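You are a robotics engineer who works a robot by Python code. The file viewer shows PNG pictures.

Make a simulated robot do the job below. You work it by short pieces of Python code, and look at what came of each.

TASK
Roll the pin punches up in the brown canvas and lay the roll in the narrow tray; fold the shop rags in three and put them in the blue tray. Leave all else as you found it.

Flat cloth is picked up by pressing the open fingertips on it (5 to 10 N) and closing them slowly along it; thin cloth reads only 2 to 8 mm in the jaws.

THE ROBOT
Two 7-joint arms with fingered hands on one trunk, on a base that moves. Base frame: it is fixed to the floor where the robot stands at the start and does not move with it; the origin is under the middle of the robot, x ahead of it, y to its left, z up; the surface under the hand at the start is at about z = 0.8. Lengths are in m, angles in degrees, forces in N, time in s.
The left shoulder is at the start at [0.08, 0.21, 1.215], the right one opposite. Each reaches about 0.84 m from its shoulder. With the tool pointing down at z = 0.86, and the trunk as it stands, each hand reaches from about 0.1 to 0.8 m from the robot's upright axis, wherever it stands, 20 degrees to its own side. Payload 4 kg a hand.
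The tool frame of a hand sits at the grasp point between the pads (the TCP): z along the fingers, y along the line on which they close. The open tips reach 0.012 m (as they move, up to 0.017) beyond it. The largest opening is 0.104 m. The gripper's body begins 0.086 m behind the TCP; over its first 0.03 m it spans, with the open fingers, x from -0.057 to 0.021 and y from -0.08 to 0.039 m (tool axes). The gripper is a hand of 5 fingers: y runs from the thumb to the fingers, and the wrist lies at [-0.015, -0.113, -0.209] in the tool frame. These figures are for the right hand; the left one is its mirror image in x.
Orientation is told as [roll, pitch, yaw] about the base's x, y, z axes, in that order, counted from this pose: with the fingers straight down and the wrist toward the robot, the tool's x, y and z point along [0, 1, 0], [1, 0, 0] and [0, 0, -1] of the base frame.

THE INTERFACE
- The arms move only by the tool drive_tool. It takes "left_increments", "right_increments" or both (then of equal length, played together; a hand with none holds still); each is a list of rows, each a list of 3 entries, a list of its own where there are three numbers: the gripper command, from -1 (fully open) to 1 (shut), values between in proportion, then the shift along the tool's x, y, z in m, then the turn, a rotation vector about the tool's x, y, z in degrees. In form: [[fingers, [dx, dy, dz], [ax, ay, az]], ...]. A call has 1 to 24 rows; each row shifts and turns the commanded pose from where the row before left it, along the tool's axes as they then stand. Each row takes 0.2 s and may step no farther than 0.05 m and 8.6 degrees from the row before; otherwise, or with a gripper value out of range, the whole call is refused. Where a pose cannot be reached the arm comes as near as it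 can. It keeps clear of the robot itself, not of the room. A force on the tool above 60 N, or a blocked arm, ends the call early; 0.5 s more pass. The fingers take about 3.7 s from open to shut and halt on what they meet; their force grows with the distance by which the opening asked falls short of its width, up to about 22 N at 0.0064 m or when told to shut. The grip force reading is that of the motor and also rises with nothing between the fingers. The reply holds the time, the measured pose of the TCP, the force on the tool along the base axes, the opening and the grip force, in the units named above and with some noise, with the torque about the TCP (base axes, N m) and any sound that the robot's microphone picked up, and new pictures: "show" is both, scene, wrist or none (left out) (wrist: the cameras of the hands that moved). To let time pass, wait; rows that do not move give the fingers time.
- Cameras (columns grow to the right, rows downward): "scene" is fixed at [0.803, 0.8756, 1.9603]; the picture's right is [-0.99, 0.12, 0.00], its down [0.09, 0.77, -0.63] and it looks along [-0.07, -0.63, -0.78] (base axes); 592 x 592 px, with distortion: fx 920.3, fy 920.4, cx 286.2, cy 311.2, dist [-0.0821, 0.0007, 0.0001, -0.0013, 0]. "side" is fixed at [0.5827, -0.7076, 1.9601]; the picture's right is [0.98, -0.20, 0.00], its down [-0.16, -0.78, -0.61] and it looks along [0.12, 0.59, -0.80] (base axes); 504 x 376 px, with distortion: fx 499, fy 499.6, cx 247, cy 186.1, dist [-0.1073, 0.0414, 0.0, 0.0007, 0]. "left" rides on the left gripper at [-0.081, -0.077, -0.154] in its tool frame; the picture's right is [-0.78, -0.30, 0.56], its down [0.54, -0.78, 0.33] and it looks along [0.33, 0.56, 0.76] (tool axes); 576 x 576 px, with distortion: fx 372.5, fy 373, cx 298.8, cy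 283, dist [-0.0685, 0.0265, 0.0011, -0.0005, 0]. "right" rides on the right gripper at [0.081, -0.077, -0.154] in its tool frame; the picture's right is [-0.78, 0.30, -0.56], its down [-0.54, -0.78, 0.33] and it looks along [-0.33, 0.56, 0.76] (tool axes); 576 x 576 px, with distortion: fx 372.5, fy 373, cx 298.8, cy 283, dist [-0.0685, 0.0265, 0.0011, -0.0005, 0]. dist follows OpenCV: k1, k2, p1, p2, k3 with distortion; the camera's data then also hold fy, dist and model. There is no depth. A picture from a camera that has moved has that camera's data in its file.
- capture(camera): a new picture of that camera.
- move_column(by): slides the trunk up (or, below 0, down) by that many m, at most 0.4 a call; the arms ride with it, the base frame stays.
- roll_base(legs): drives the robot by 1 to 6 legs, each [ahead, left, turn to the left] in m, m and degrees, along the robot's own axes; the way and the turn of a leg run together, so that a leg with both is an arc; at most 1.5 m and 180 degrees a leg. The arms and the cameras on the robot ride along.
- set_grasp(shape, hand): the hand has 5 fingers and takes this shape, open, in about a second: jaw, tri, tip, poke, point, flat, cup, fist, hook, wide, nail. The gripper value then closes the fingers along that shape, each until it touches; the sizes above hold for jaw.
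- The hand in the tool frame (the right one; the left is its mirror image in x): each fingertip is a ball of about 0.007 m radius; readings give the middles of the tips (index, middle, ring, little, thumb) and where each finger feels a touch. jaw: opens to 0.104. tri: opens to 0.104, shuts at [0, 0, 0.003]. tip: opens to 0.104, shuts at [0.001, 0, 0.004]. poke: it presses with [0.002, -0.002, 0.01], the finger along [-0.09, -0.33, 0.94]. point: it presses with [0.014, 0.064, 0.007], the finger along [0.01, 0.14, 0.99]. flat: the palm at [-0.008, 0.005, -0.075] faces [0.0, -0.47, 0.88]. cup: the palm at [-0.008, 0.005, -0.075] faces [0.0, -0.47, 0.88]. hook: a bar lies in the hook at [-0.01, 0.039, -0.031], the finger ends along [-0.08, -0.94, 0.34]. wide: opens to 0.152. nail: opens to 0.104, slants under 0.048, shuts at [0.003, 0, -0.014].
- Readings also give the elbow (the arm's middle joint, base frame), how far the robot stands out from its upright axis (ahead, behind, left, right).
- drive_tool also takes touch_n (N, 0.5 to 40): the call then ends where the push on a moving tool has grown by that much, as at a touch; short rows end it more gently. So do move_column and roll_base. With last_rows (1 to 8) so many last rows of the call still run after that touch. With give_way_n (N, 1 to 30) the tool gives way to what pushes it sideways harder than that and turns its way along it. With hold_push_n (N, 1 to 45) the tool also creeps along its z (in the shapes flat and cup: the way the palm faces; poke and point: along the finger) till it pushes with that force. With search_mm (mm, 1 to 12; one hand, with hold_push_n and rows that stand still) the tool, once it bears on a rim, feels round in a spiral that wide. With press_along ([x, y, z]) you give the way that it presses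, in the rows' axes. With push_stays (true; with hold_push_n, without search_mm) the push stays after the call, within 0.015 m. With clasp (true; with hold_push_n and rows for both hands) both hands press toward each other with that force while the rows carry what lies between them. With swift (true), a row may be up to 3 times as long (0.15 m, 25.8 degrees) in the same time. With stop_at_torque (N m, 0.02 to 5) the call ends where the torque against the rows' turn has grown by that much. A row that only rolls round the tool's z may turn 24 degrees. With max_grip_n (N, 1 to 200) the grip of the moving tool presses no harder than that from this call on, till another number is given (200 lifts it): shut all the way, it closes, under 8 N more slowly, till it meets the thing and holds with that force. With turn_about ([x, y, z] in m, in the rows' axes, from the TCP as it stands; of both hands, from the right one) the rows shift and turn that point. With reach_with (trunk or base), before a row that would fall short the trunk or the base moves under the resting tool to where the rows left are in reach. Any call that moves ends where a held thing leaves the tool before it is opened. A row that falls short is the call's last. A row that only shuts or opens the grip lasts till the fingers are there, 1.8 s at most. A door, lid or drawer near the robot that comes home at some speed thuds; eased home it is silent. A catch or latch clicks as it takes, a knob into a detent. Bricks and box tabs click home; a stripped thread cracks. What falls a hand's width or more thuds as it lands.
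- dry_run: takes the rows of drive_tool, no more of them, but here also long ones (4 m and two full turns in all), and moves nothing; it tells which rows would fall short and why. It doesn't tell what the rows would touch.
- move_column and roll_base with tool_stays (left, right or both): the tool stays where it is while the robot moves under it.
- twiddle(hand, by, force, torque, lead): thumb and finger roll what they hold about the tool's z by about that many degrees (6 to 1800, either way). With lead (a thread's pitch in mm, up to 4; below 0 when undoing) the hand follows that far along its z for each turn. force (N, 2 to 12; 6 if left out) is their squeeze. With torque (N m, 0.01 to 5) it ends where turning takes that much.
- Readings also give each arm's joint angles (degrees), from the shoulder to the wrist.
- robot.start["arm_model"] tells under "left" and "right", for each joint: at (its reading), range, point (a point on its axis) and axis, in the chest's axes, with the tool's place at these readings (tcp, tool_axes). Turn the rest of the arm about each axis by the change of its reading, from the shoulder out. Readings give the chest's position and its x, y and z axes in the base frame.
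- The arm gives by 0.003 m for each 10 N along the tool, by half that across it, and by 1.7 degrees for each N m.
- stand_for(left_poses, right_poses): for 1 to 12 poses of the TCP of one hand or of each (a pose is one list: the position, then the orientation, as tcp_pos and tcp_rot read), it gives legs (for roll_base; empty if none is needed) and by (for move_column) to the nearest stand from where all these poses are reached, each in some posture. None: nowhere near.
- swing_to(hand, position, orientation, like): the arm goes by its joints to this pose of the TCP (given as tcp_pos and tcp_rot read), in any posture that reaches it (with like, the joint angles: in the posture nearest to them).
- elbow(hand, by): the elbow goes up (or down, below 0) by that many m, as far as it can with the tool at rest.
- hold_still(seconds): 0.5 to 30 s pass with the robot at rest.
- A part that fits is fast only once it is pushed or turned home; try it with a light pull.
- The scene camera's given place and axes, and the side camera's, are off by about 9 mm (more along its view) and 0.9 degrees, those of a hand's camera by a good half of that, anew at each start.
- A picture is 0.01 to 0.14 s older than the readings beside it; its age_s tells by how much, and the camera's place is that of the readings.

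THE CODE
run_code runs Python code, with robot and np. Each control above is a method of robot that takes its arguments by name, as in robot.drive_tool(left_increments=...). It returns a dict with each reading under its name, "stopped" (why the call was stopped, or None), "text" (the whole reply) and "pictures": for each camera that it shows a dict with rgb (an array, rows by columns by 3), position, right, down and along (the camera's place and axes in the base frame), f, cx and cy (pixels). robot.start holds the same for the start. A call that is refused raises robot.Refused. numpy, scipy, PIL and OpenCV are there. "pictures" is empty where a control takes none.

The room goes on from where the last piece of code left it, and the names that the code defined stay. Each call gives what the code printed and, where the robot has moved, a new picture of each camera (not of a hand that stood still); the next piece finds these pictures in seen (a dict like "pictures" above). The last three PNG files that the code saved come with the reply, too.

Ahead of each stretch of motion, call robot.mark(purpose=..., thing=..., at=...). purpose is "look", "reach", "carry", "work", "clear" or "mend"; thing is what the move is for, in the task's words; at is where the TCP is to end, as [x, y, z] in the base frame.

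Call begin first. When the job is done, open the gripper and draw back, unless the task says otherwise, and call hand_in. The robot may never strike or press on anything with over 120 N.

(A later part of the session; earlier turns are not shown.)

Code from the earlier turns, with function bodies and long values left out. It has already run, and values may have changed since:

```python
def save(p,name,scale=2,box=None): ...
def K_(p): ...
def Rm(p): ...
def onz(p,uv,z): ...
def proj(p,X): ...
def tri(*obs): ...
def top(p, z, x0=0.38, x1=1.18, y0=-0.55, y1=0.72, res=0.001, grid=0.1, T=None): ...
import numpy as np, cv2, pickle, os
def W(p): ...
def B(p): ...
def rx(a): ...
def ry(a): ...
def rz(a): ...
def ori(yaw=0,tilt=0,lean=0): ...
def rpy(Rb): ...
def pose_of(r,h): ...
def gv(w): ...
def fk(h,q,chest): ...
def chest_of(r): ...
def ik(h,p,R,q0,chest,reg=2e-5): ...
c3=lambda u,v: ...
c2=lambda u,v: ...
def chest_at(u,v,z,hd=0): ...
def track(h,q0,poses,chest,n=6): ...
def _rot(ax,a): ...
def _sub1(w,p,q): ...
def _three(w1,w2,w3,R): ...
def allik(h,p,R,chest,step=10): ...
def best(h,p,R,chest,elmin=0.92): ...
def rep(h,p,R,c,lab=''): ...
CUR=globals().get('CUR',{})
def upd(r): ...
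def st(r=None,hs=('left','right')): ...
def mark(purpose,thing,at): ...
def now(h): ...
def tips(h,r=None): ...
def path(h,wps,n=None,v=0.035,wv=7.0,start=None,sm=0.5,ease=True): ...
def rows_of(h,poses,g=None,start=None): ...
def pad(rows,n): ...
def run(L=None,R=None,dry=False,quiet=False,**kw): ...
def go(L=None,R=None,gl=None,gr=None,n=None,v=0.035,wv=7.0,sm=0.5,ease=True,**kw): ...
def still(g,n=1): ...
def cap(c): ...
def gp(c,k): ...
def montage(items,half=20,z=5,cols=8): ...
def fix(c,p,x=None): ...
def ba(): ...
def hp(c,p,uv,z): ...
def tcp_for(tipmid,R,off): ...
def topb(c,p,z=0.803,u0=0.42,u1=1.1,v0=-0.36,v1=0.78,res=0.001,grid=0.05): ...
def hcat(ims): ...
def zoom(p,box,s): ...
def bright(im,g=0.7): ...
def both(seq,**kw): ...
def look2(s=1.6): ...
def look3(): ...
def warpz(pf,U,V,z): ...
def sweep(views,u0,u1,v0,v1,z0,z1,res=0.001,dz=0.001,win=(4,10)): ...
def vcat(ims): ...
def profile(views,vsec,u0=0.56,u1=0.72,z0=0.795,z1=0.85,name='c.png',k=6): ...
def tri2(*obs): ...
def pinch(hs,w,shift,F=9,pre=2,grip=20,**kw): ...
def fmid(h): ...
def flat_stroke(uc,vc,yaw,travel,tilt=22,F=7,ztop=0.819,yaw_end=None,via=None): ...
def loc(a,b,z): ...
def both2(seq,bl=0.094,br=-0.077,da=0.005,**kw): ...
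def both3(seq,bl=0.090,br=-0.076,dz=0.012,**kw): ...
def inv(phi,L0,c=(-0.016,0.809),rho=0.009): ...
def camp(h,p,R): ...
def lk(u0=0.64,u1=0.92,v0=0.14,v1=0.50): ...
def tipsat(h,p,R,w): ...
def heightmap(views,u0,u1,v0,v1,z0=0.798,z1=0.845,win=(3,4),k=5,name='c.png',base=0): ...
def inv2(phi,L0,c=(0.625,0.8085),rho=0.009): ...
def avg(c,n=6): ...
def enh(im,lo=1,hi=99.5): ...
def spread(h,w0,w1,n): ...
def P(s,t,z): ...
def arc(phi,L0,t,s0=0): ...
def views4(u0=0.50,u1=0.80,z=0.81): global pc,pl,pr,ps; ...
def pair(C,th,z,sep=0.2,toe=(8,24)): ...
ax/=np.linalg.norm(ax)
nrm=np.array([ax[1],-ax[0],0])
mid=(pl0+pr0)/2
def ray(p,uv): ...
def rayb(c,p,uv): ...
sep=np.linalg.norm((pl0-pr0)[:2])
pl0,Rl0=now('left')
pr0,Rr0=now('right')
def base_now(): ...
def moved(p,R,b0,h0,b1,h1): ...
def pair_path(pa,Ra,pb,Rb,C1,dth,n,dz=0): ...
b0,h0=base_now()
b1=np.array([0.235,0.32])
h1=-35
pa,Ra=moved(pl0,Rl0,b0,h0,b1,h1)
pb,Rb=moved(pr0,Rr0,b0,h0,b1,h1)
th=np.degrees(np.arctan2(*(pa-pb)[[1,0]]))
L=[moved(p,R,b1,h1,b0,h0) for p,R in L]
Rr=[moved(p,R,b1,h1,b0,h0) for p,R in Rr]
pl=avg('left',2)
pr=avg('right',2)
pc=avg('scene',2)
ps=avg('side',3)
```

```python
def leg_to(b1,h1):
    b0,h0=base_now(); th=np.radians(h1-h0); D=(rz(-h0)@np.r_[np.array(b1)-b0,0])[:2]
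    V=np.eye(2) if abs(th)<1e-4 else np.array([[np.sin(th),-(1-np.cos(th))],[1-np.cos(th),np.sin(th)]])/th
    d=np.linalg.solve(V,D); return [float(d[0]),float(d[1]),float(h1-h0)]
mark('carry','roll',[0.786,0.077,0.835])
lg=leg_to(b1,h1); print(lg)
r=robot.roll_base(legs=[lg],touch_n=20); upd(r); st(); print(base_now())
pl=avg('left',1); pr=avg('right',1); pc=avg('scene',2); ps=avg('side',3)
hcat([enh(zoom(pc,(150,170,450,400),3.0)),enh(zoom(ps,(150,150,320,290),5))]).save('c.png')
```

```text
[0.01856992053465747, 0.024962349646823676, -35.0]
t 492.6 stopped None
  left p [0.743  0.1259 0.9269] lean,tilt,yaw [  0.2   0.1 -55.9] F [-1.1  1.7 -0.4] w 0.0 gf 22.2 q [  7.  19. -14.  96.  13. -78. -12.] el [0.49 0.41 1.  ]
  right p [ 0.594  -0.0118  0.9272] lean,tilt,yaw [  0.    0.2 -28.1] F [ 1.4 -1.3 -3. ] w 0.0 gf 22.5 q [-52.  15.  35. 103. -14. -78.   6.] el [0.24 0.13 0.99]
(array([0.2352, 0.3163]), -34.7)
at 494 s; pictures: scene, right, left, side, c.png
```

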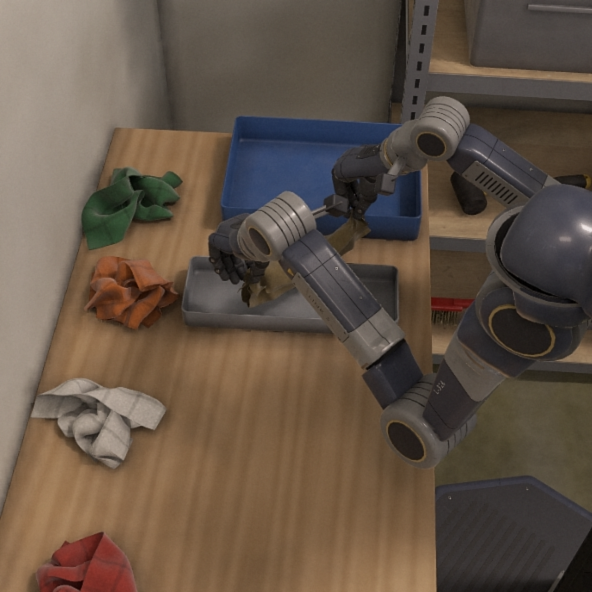

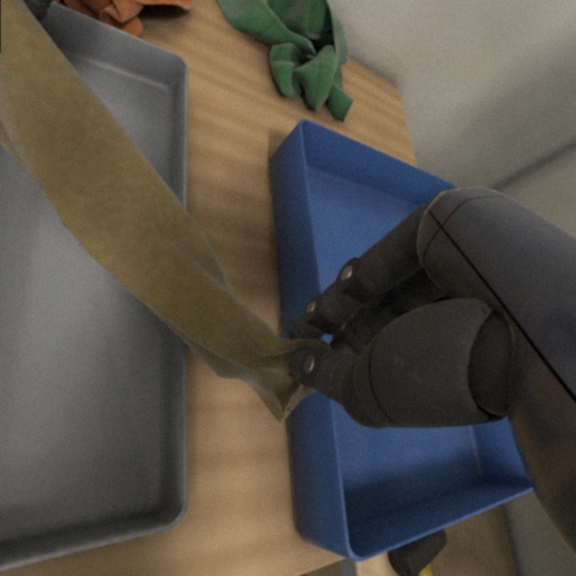

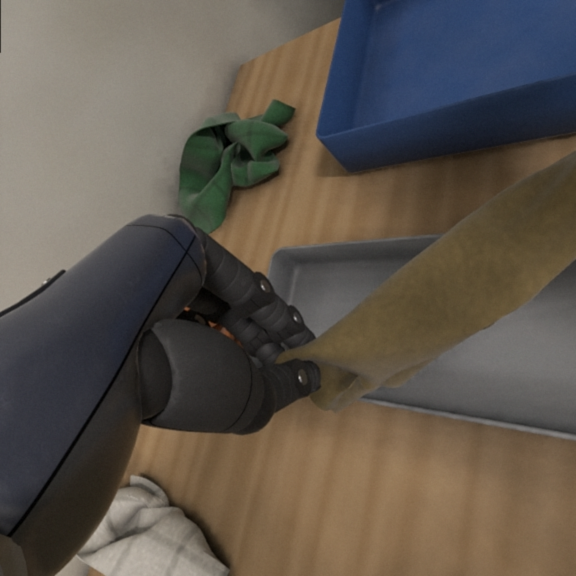

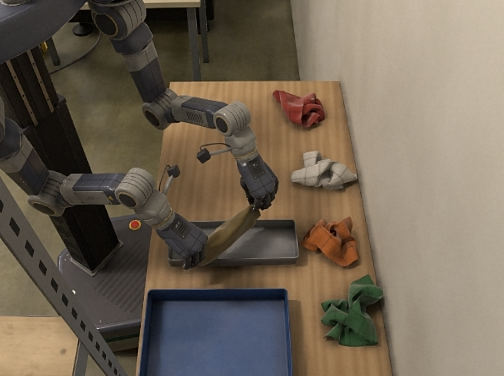

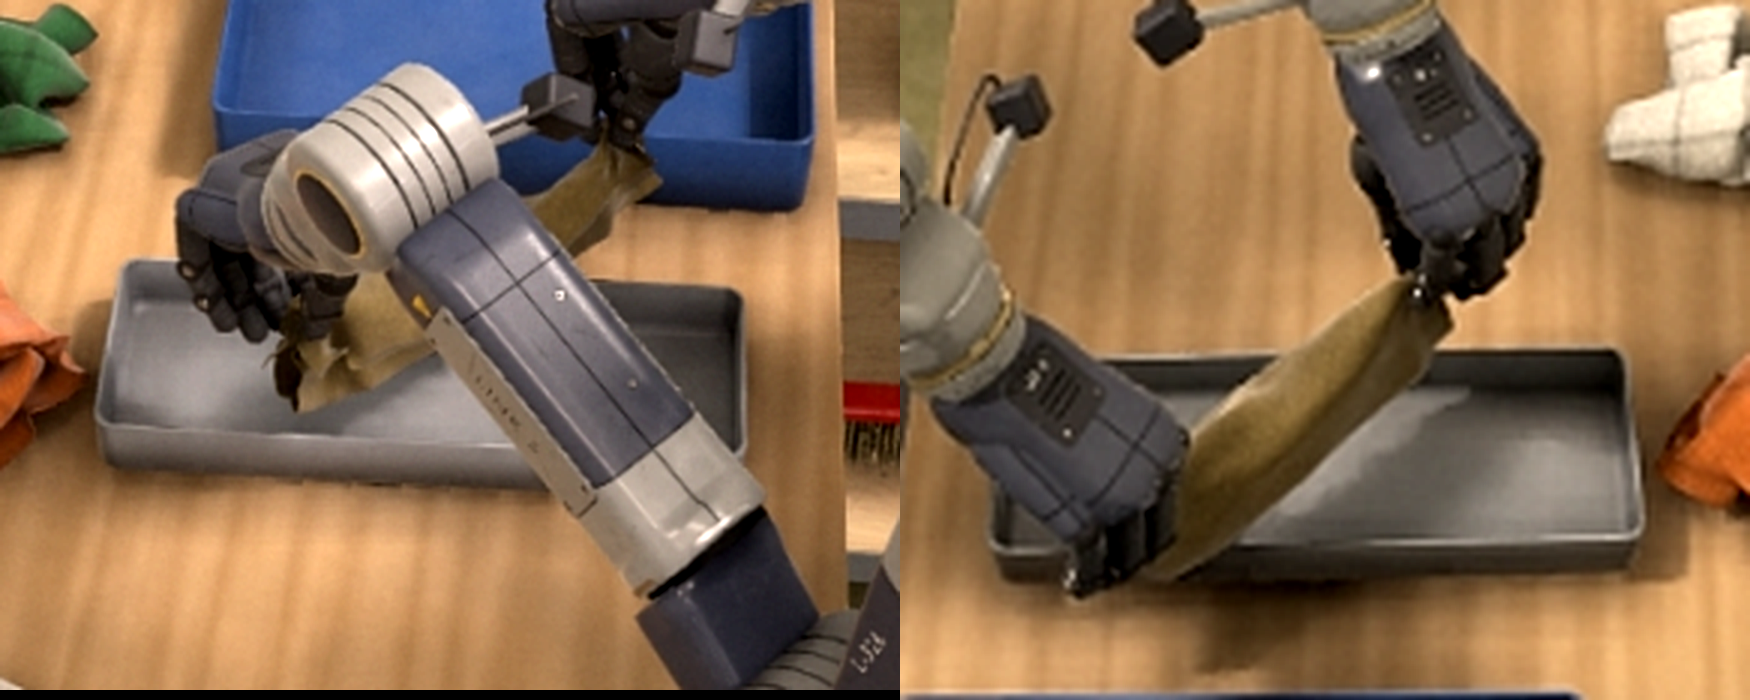

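```python
pa,Ra=now('left'); pb,Rb=now('right')
th=np.degrees(np.arctan2(*(pa-pb)[[1,0]])); print(th)
L,Rr=pair_path(pa,Ra,pb,Rb,(0.685,0.077),-th,12,dz=-0.008)
for dz in (0.008,0.018,0.026): L.append((L[11][0]-[0,0,dz],L[11][1])); Rr.append((Rr[11][0]-[0,0,dz],Rr[11][1]))
r=run(rows_of('left',L),rows_of('right',Rr))
pl=avg('left',1); pr=avg('right',1); pc=avg('scene',2); ps=avg('side',3)
hcat([enh(zoom(pc,(150,170,450,400),3.0)),enh(zoom(ps,(150,150,320,290),5))]).save('c.png')
```

```text
42.75679701936498
t 497.1 stopped None
  left p [0.7865 0.0766 0.8925] lean,tilt,yaw [  0.2  -0.1 -98.7] F [-1.6  1.3  0.6] w 0.0 gf 22.1 q [  9.  40. -15.  58.  42. -79. -62.] el [0.59 0.37 1.04]
  right p [0.5837 0.0772 0.8923] lean,tilt,yaw [ -0.1   0.1 -70.7] F [1.8 0.6 0. ] w 0.0 gf 22.0 q [-70.  20.  28.  89. -46. -95.  70.] el [0.25 0.16 1.  ]
at 497 s; pictures: scene, right, left, side, c.png
```

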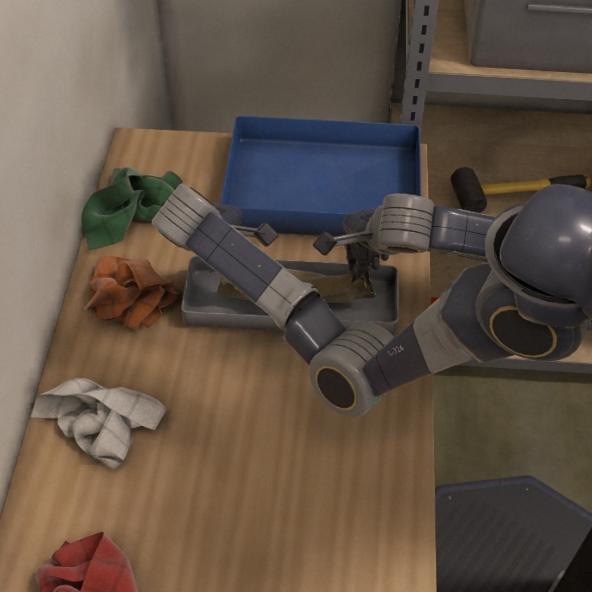

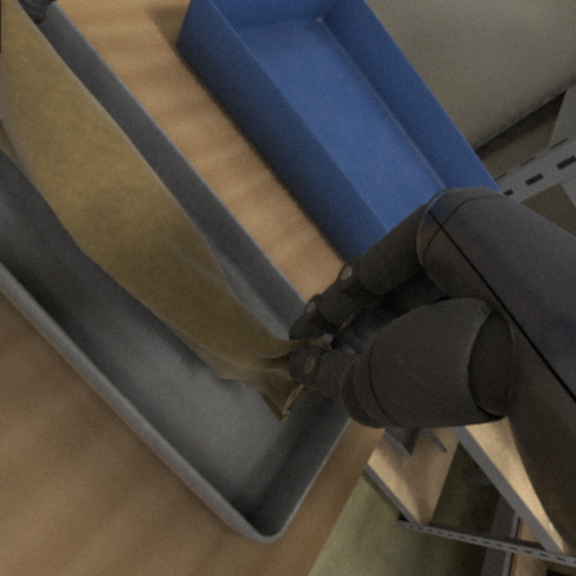

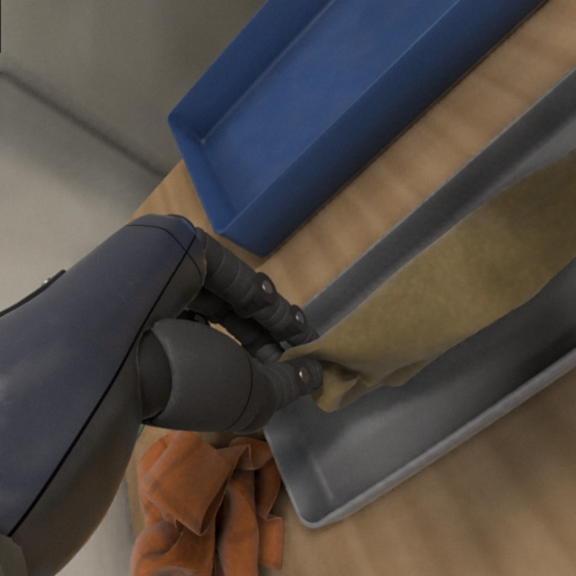

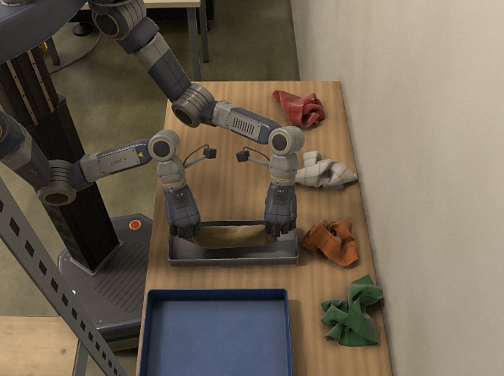

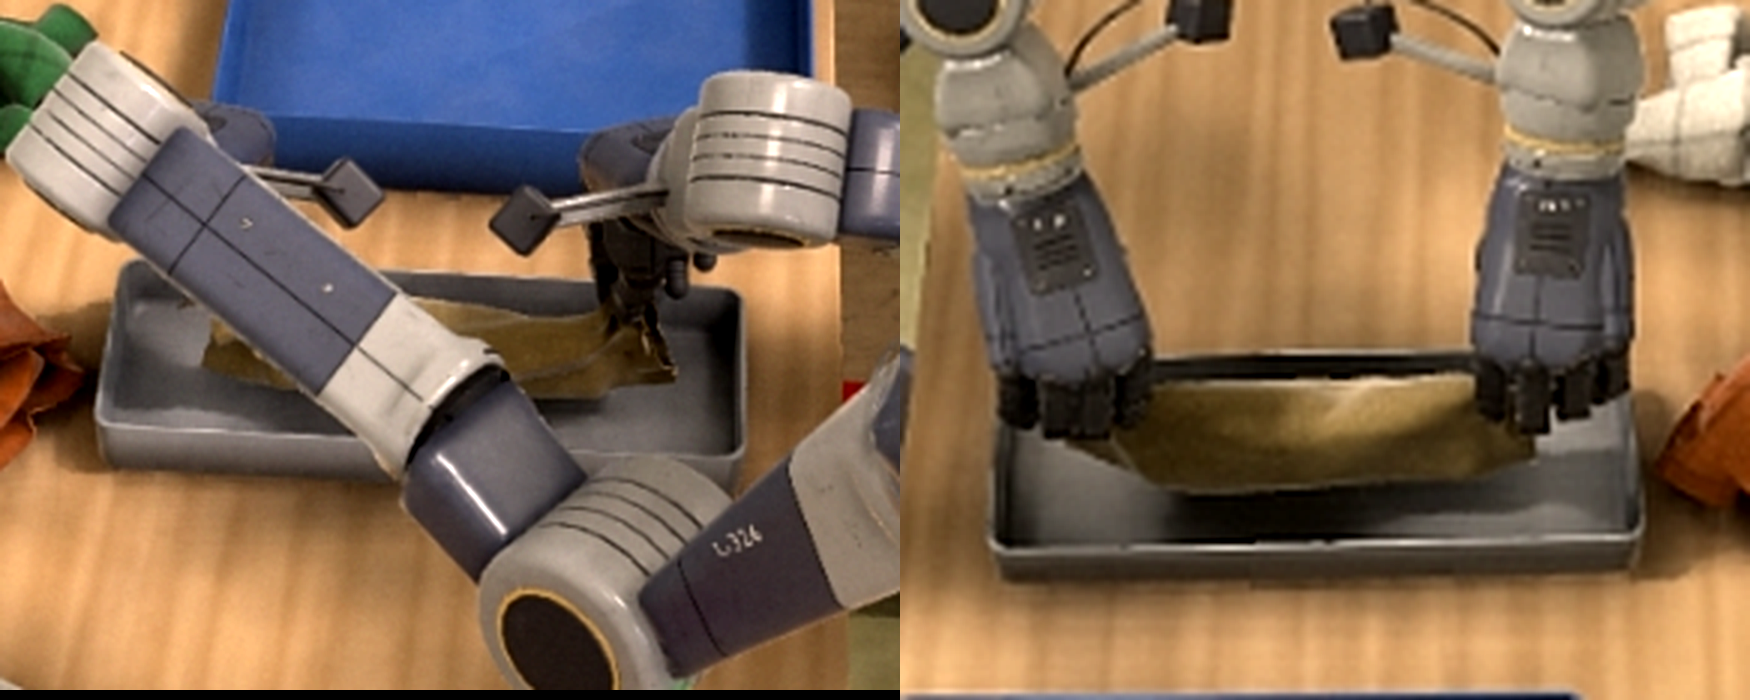

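```python
pa,Ra=now('left'); pb,Rb=now('right')
a=np.array([pa[0]+0.001,0.078,0.830]); b=np.array([pb[0]-0.001,0.078,0.830])
r=go(L=[(a,Ra)],R=[(b,Rb)],v=0.009)
pl=avg('left',1); pr=avg('right',1); pc=avg('scene',2); ps=avg('side',3)
hcat([enh(zoom(pc,(150,200,450,380),3.0)),enh(zoom(ps,(150,180,320,290),5))]).save('c.png'); look2()
```

```text
t 499.4 stopped None
  left p [0.7873 0.0781 0.8308] lean,tilt,yaw [  0.1  -0.  -98.6] F [0.8 2.  3.2] w 0.0 gf 21.0 q [  8.  39. -14.  48.  43. -70. -69.] el [0.58 0.37 1.04]
  right p [0.5822 0.0786 0.8312] lean,tilt,yaw [ -0.    0.1 -70.7] F [-1.2 -1.6  2.7] w 0.0 gf 22.1 q [-70.  17.  28.  80. -44. -87.  78.] el [0.23 0.14 0.99]
at 500 s; pictures: scene, right, left, side, c.png, a.png
```

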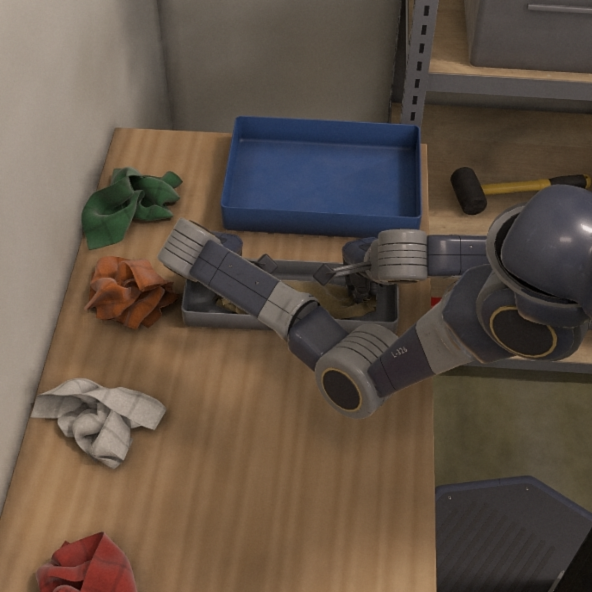

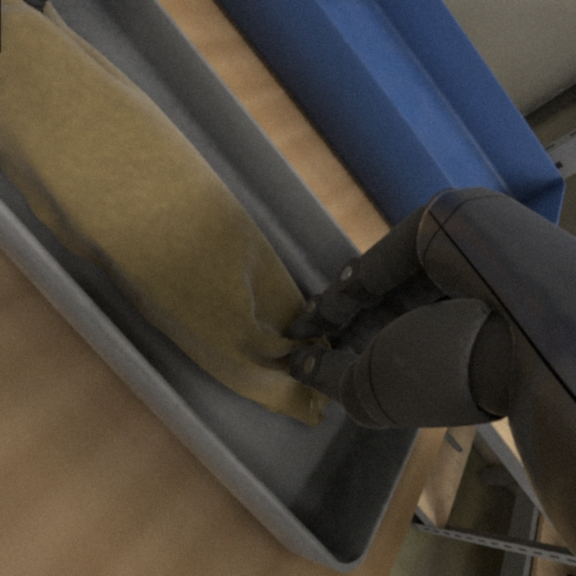

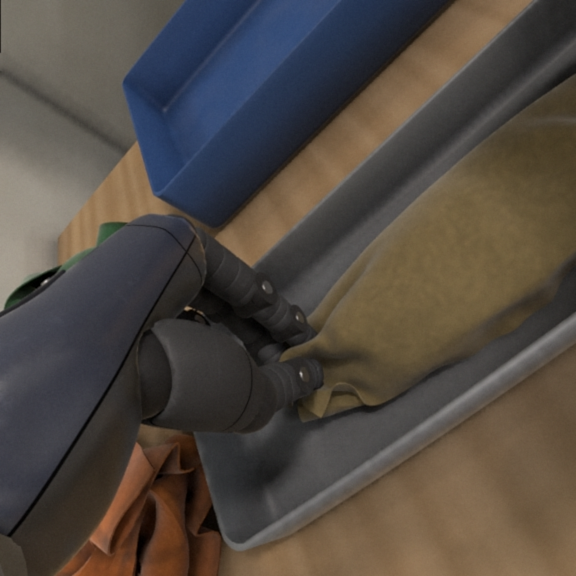

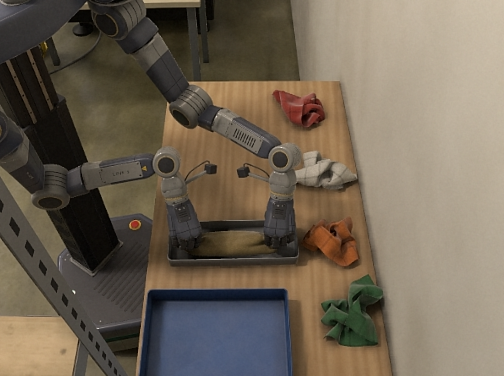

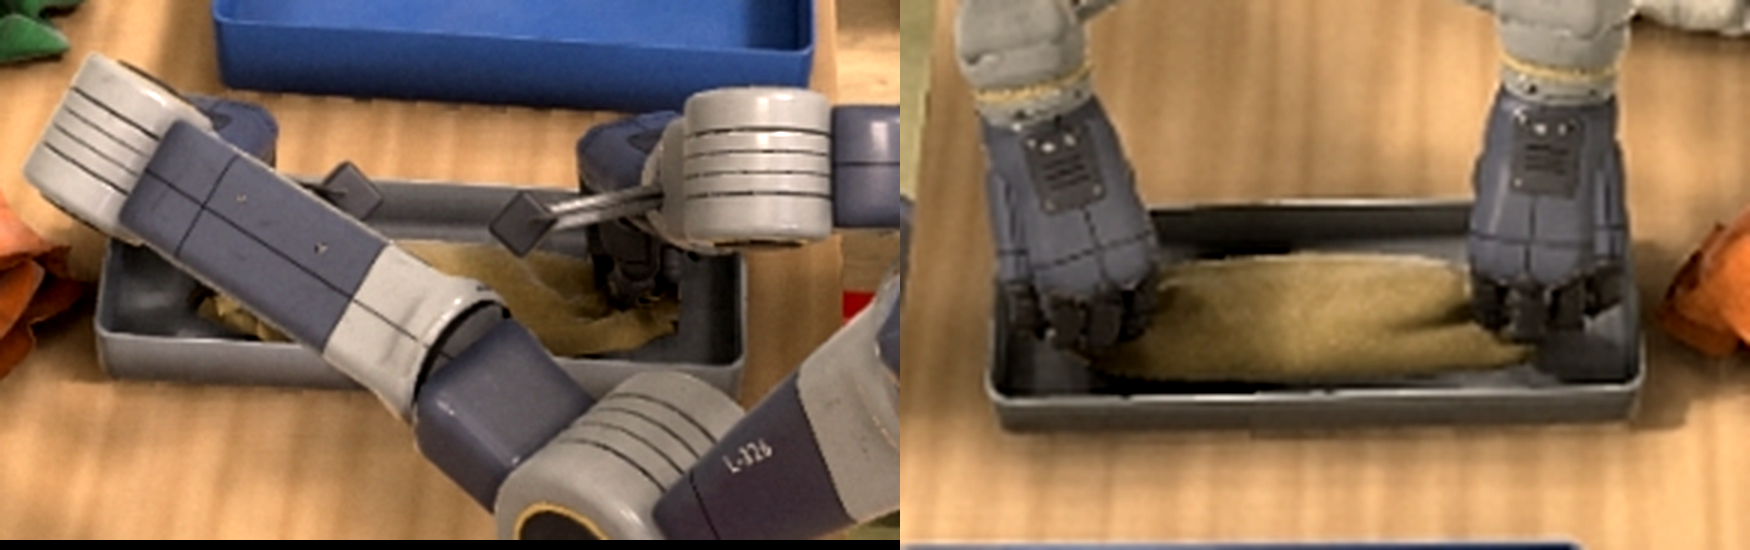

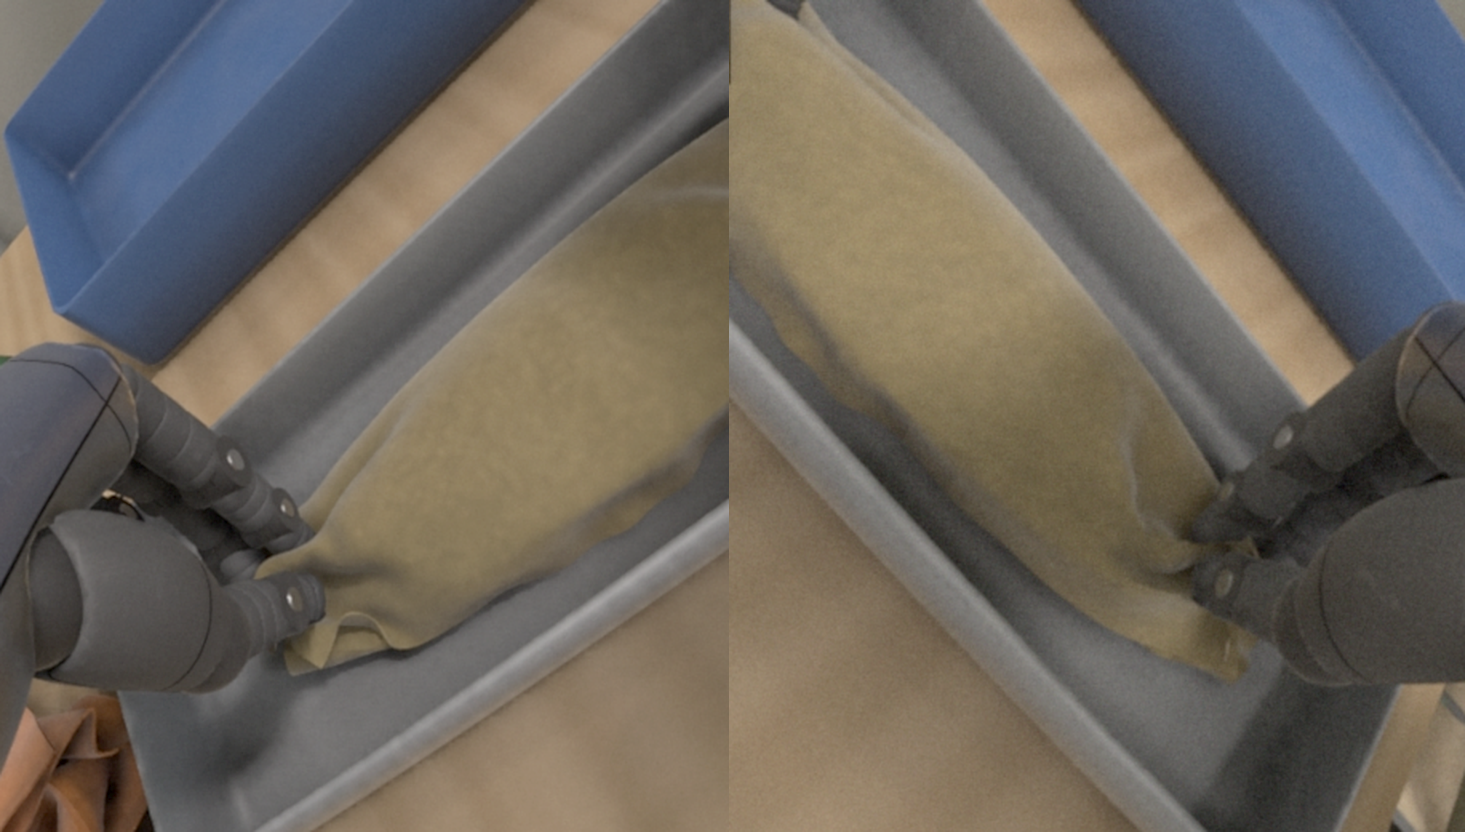

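```python
pa,Ra=now('left'); pb,Rb=now('right')
mark('clear','roll',pa+[0,0,0.11])
Lr=still(gv(0.024),2)+rows_of('left',path('left',[(pa+[0,0,0.04],Ra),(pa+[0,0.02,0.11],ori(-85,0))],n=7),g=gv(0.024))
Rr=still(gv(0.024),2)+rows_of('right',path('right',[(pb+[0,0,0.04],Rb),(pb+[0,0.0,0.11],ori(-55,0))],n=7),g=gv(0.024))
r=run(Lr,Rr)
pl=avg('left',1); pr=avg('right',1); pc=avg('scene',2); ps=avg('side',3)
hcat([enh(zoom(pc,(150,200,450,380),3.0)),enh(zoom(ps,(150,180,320,290),5))]).save('c.png'); look2()
```

```text
t 503.1 stopped None
  left p [0.7872 0.0974 0.9406] lean,tilt,yaw [ -0.    0.3 -85.2] F [-1.   1.   1.6] w 0.023 gf 0.0 q [ 11.  36. -13.  74.  35. -83. -45.] el [0.57 0.38 1.03]
  right p [0.5819 0.0786 0.9414] lean,tilt,yaw [ -0.2   0.1 -55.1] F [ 3.2 -1.  -1.5] w 0.0265 gf 0.2 q [-69.  19.  27. 100. -41. -95.  50.] el [0.24 0.15 1.  ]
at 503 s; pictures: scene, right, left, side, c.png, a.png
```

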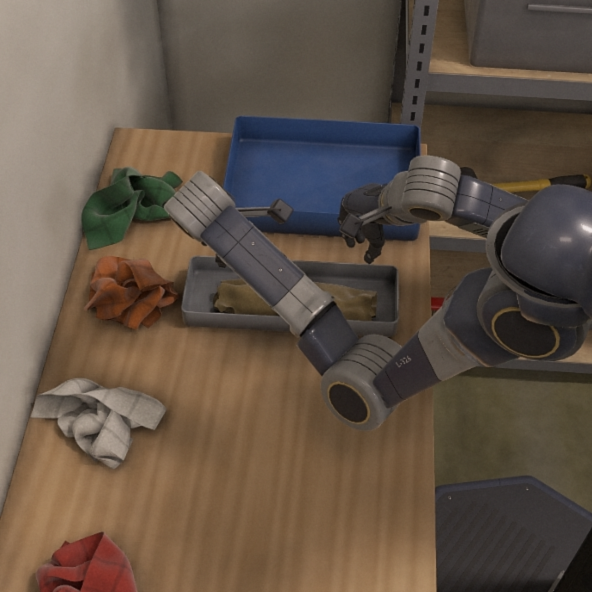

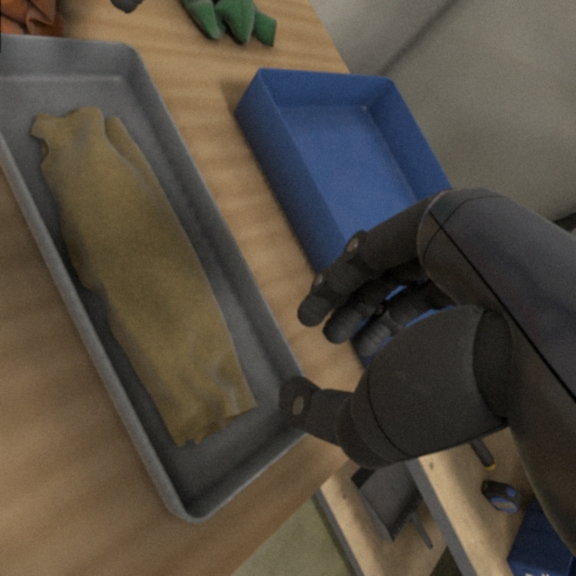

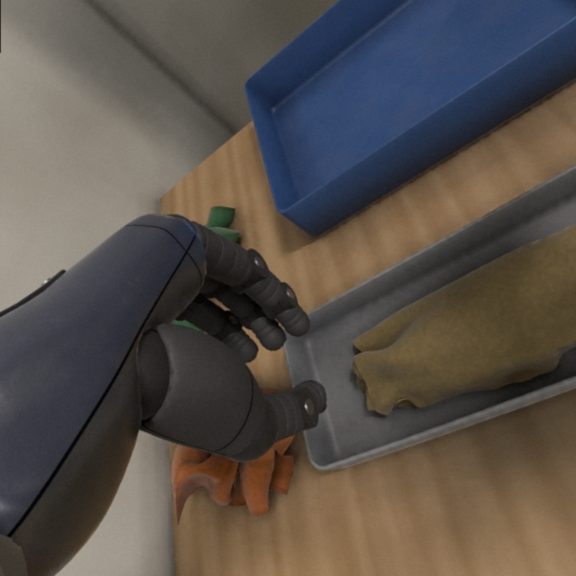

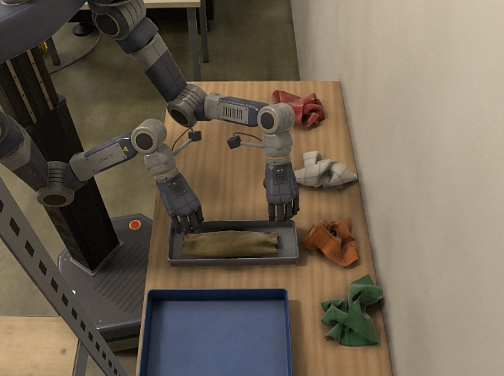

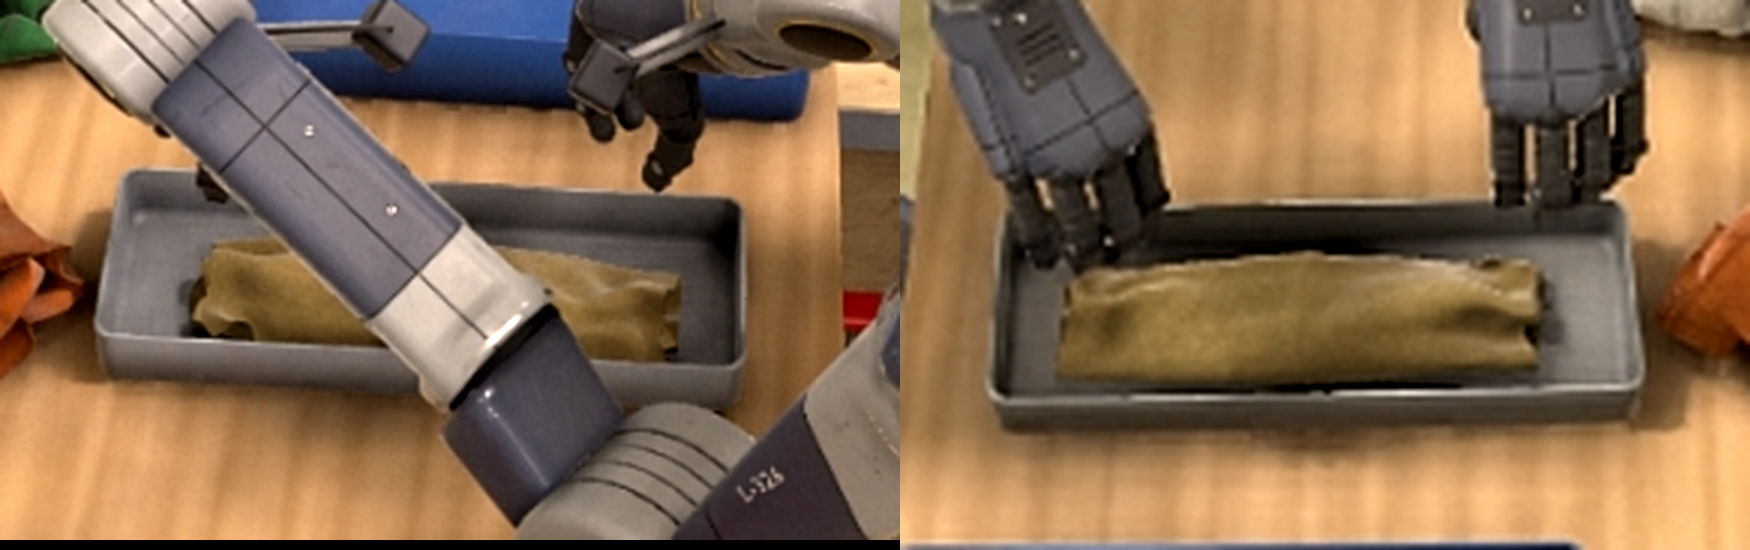

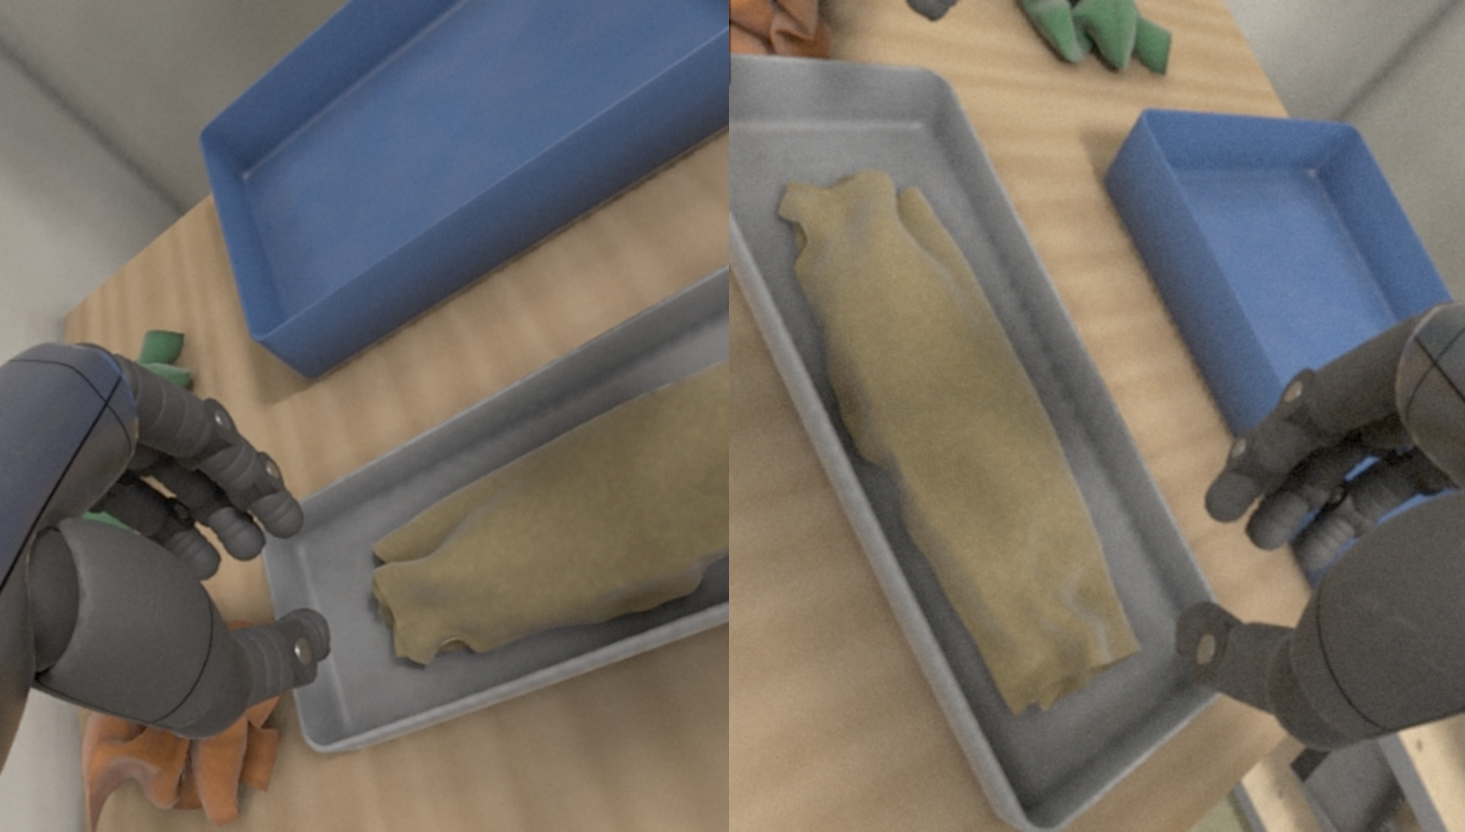

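```python
pc=avg('scene',8); ps=avg('side',10)
boxes={'red':((15,520,125,592),(262,78,338,140)),'white':((20,365,180,480),(280,138,368,203)),'orange':((72,243,190,342),(292,208,372,276)),'green':((70,155,192,258),(312,265,394,356))}
for k,nm in ((('red','white'),'a.png'),(('orange','green'),'b.png')):
    vcat([hcat([enh(zoom(pc,boxes[n][0],6)),enh(zoom(ps,boxes[n][1],9))]) for n in k]).save(nm)
hcat([enh(topb(c,p,0.858,0.44,0.86,-0.36,-0.04,0.0005,0.02)) for c,p in (('scene',pc),('side',ps))]).save('c.png')
```

```text
at 503 s; pictures: a.png, b.png, c.png
```

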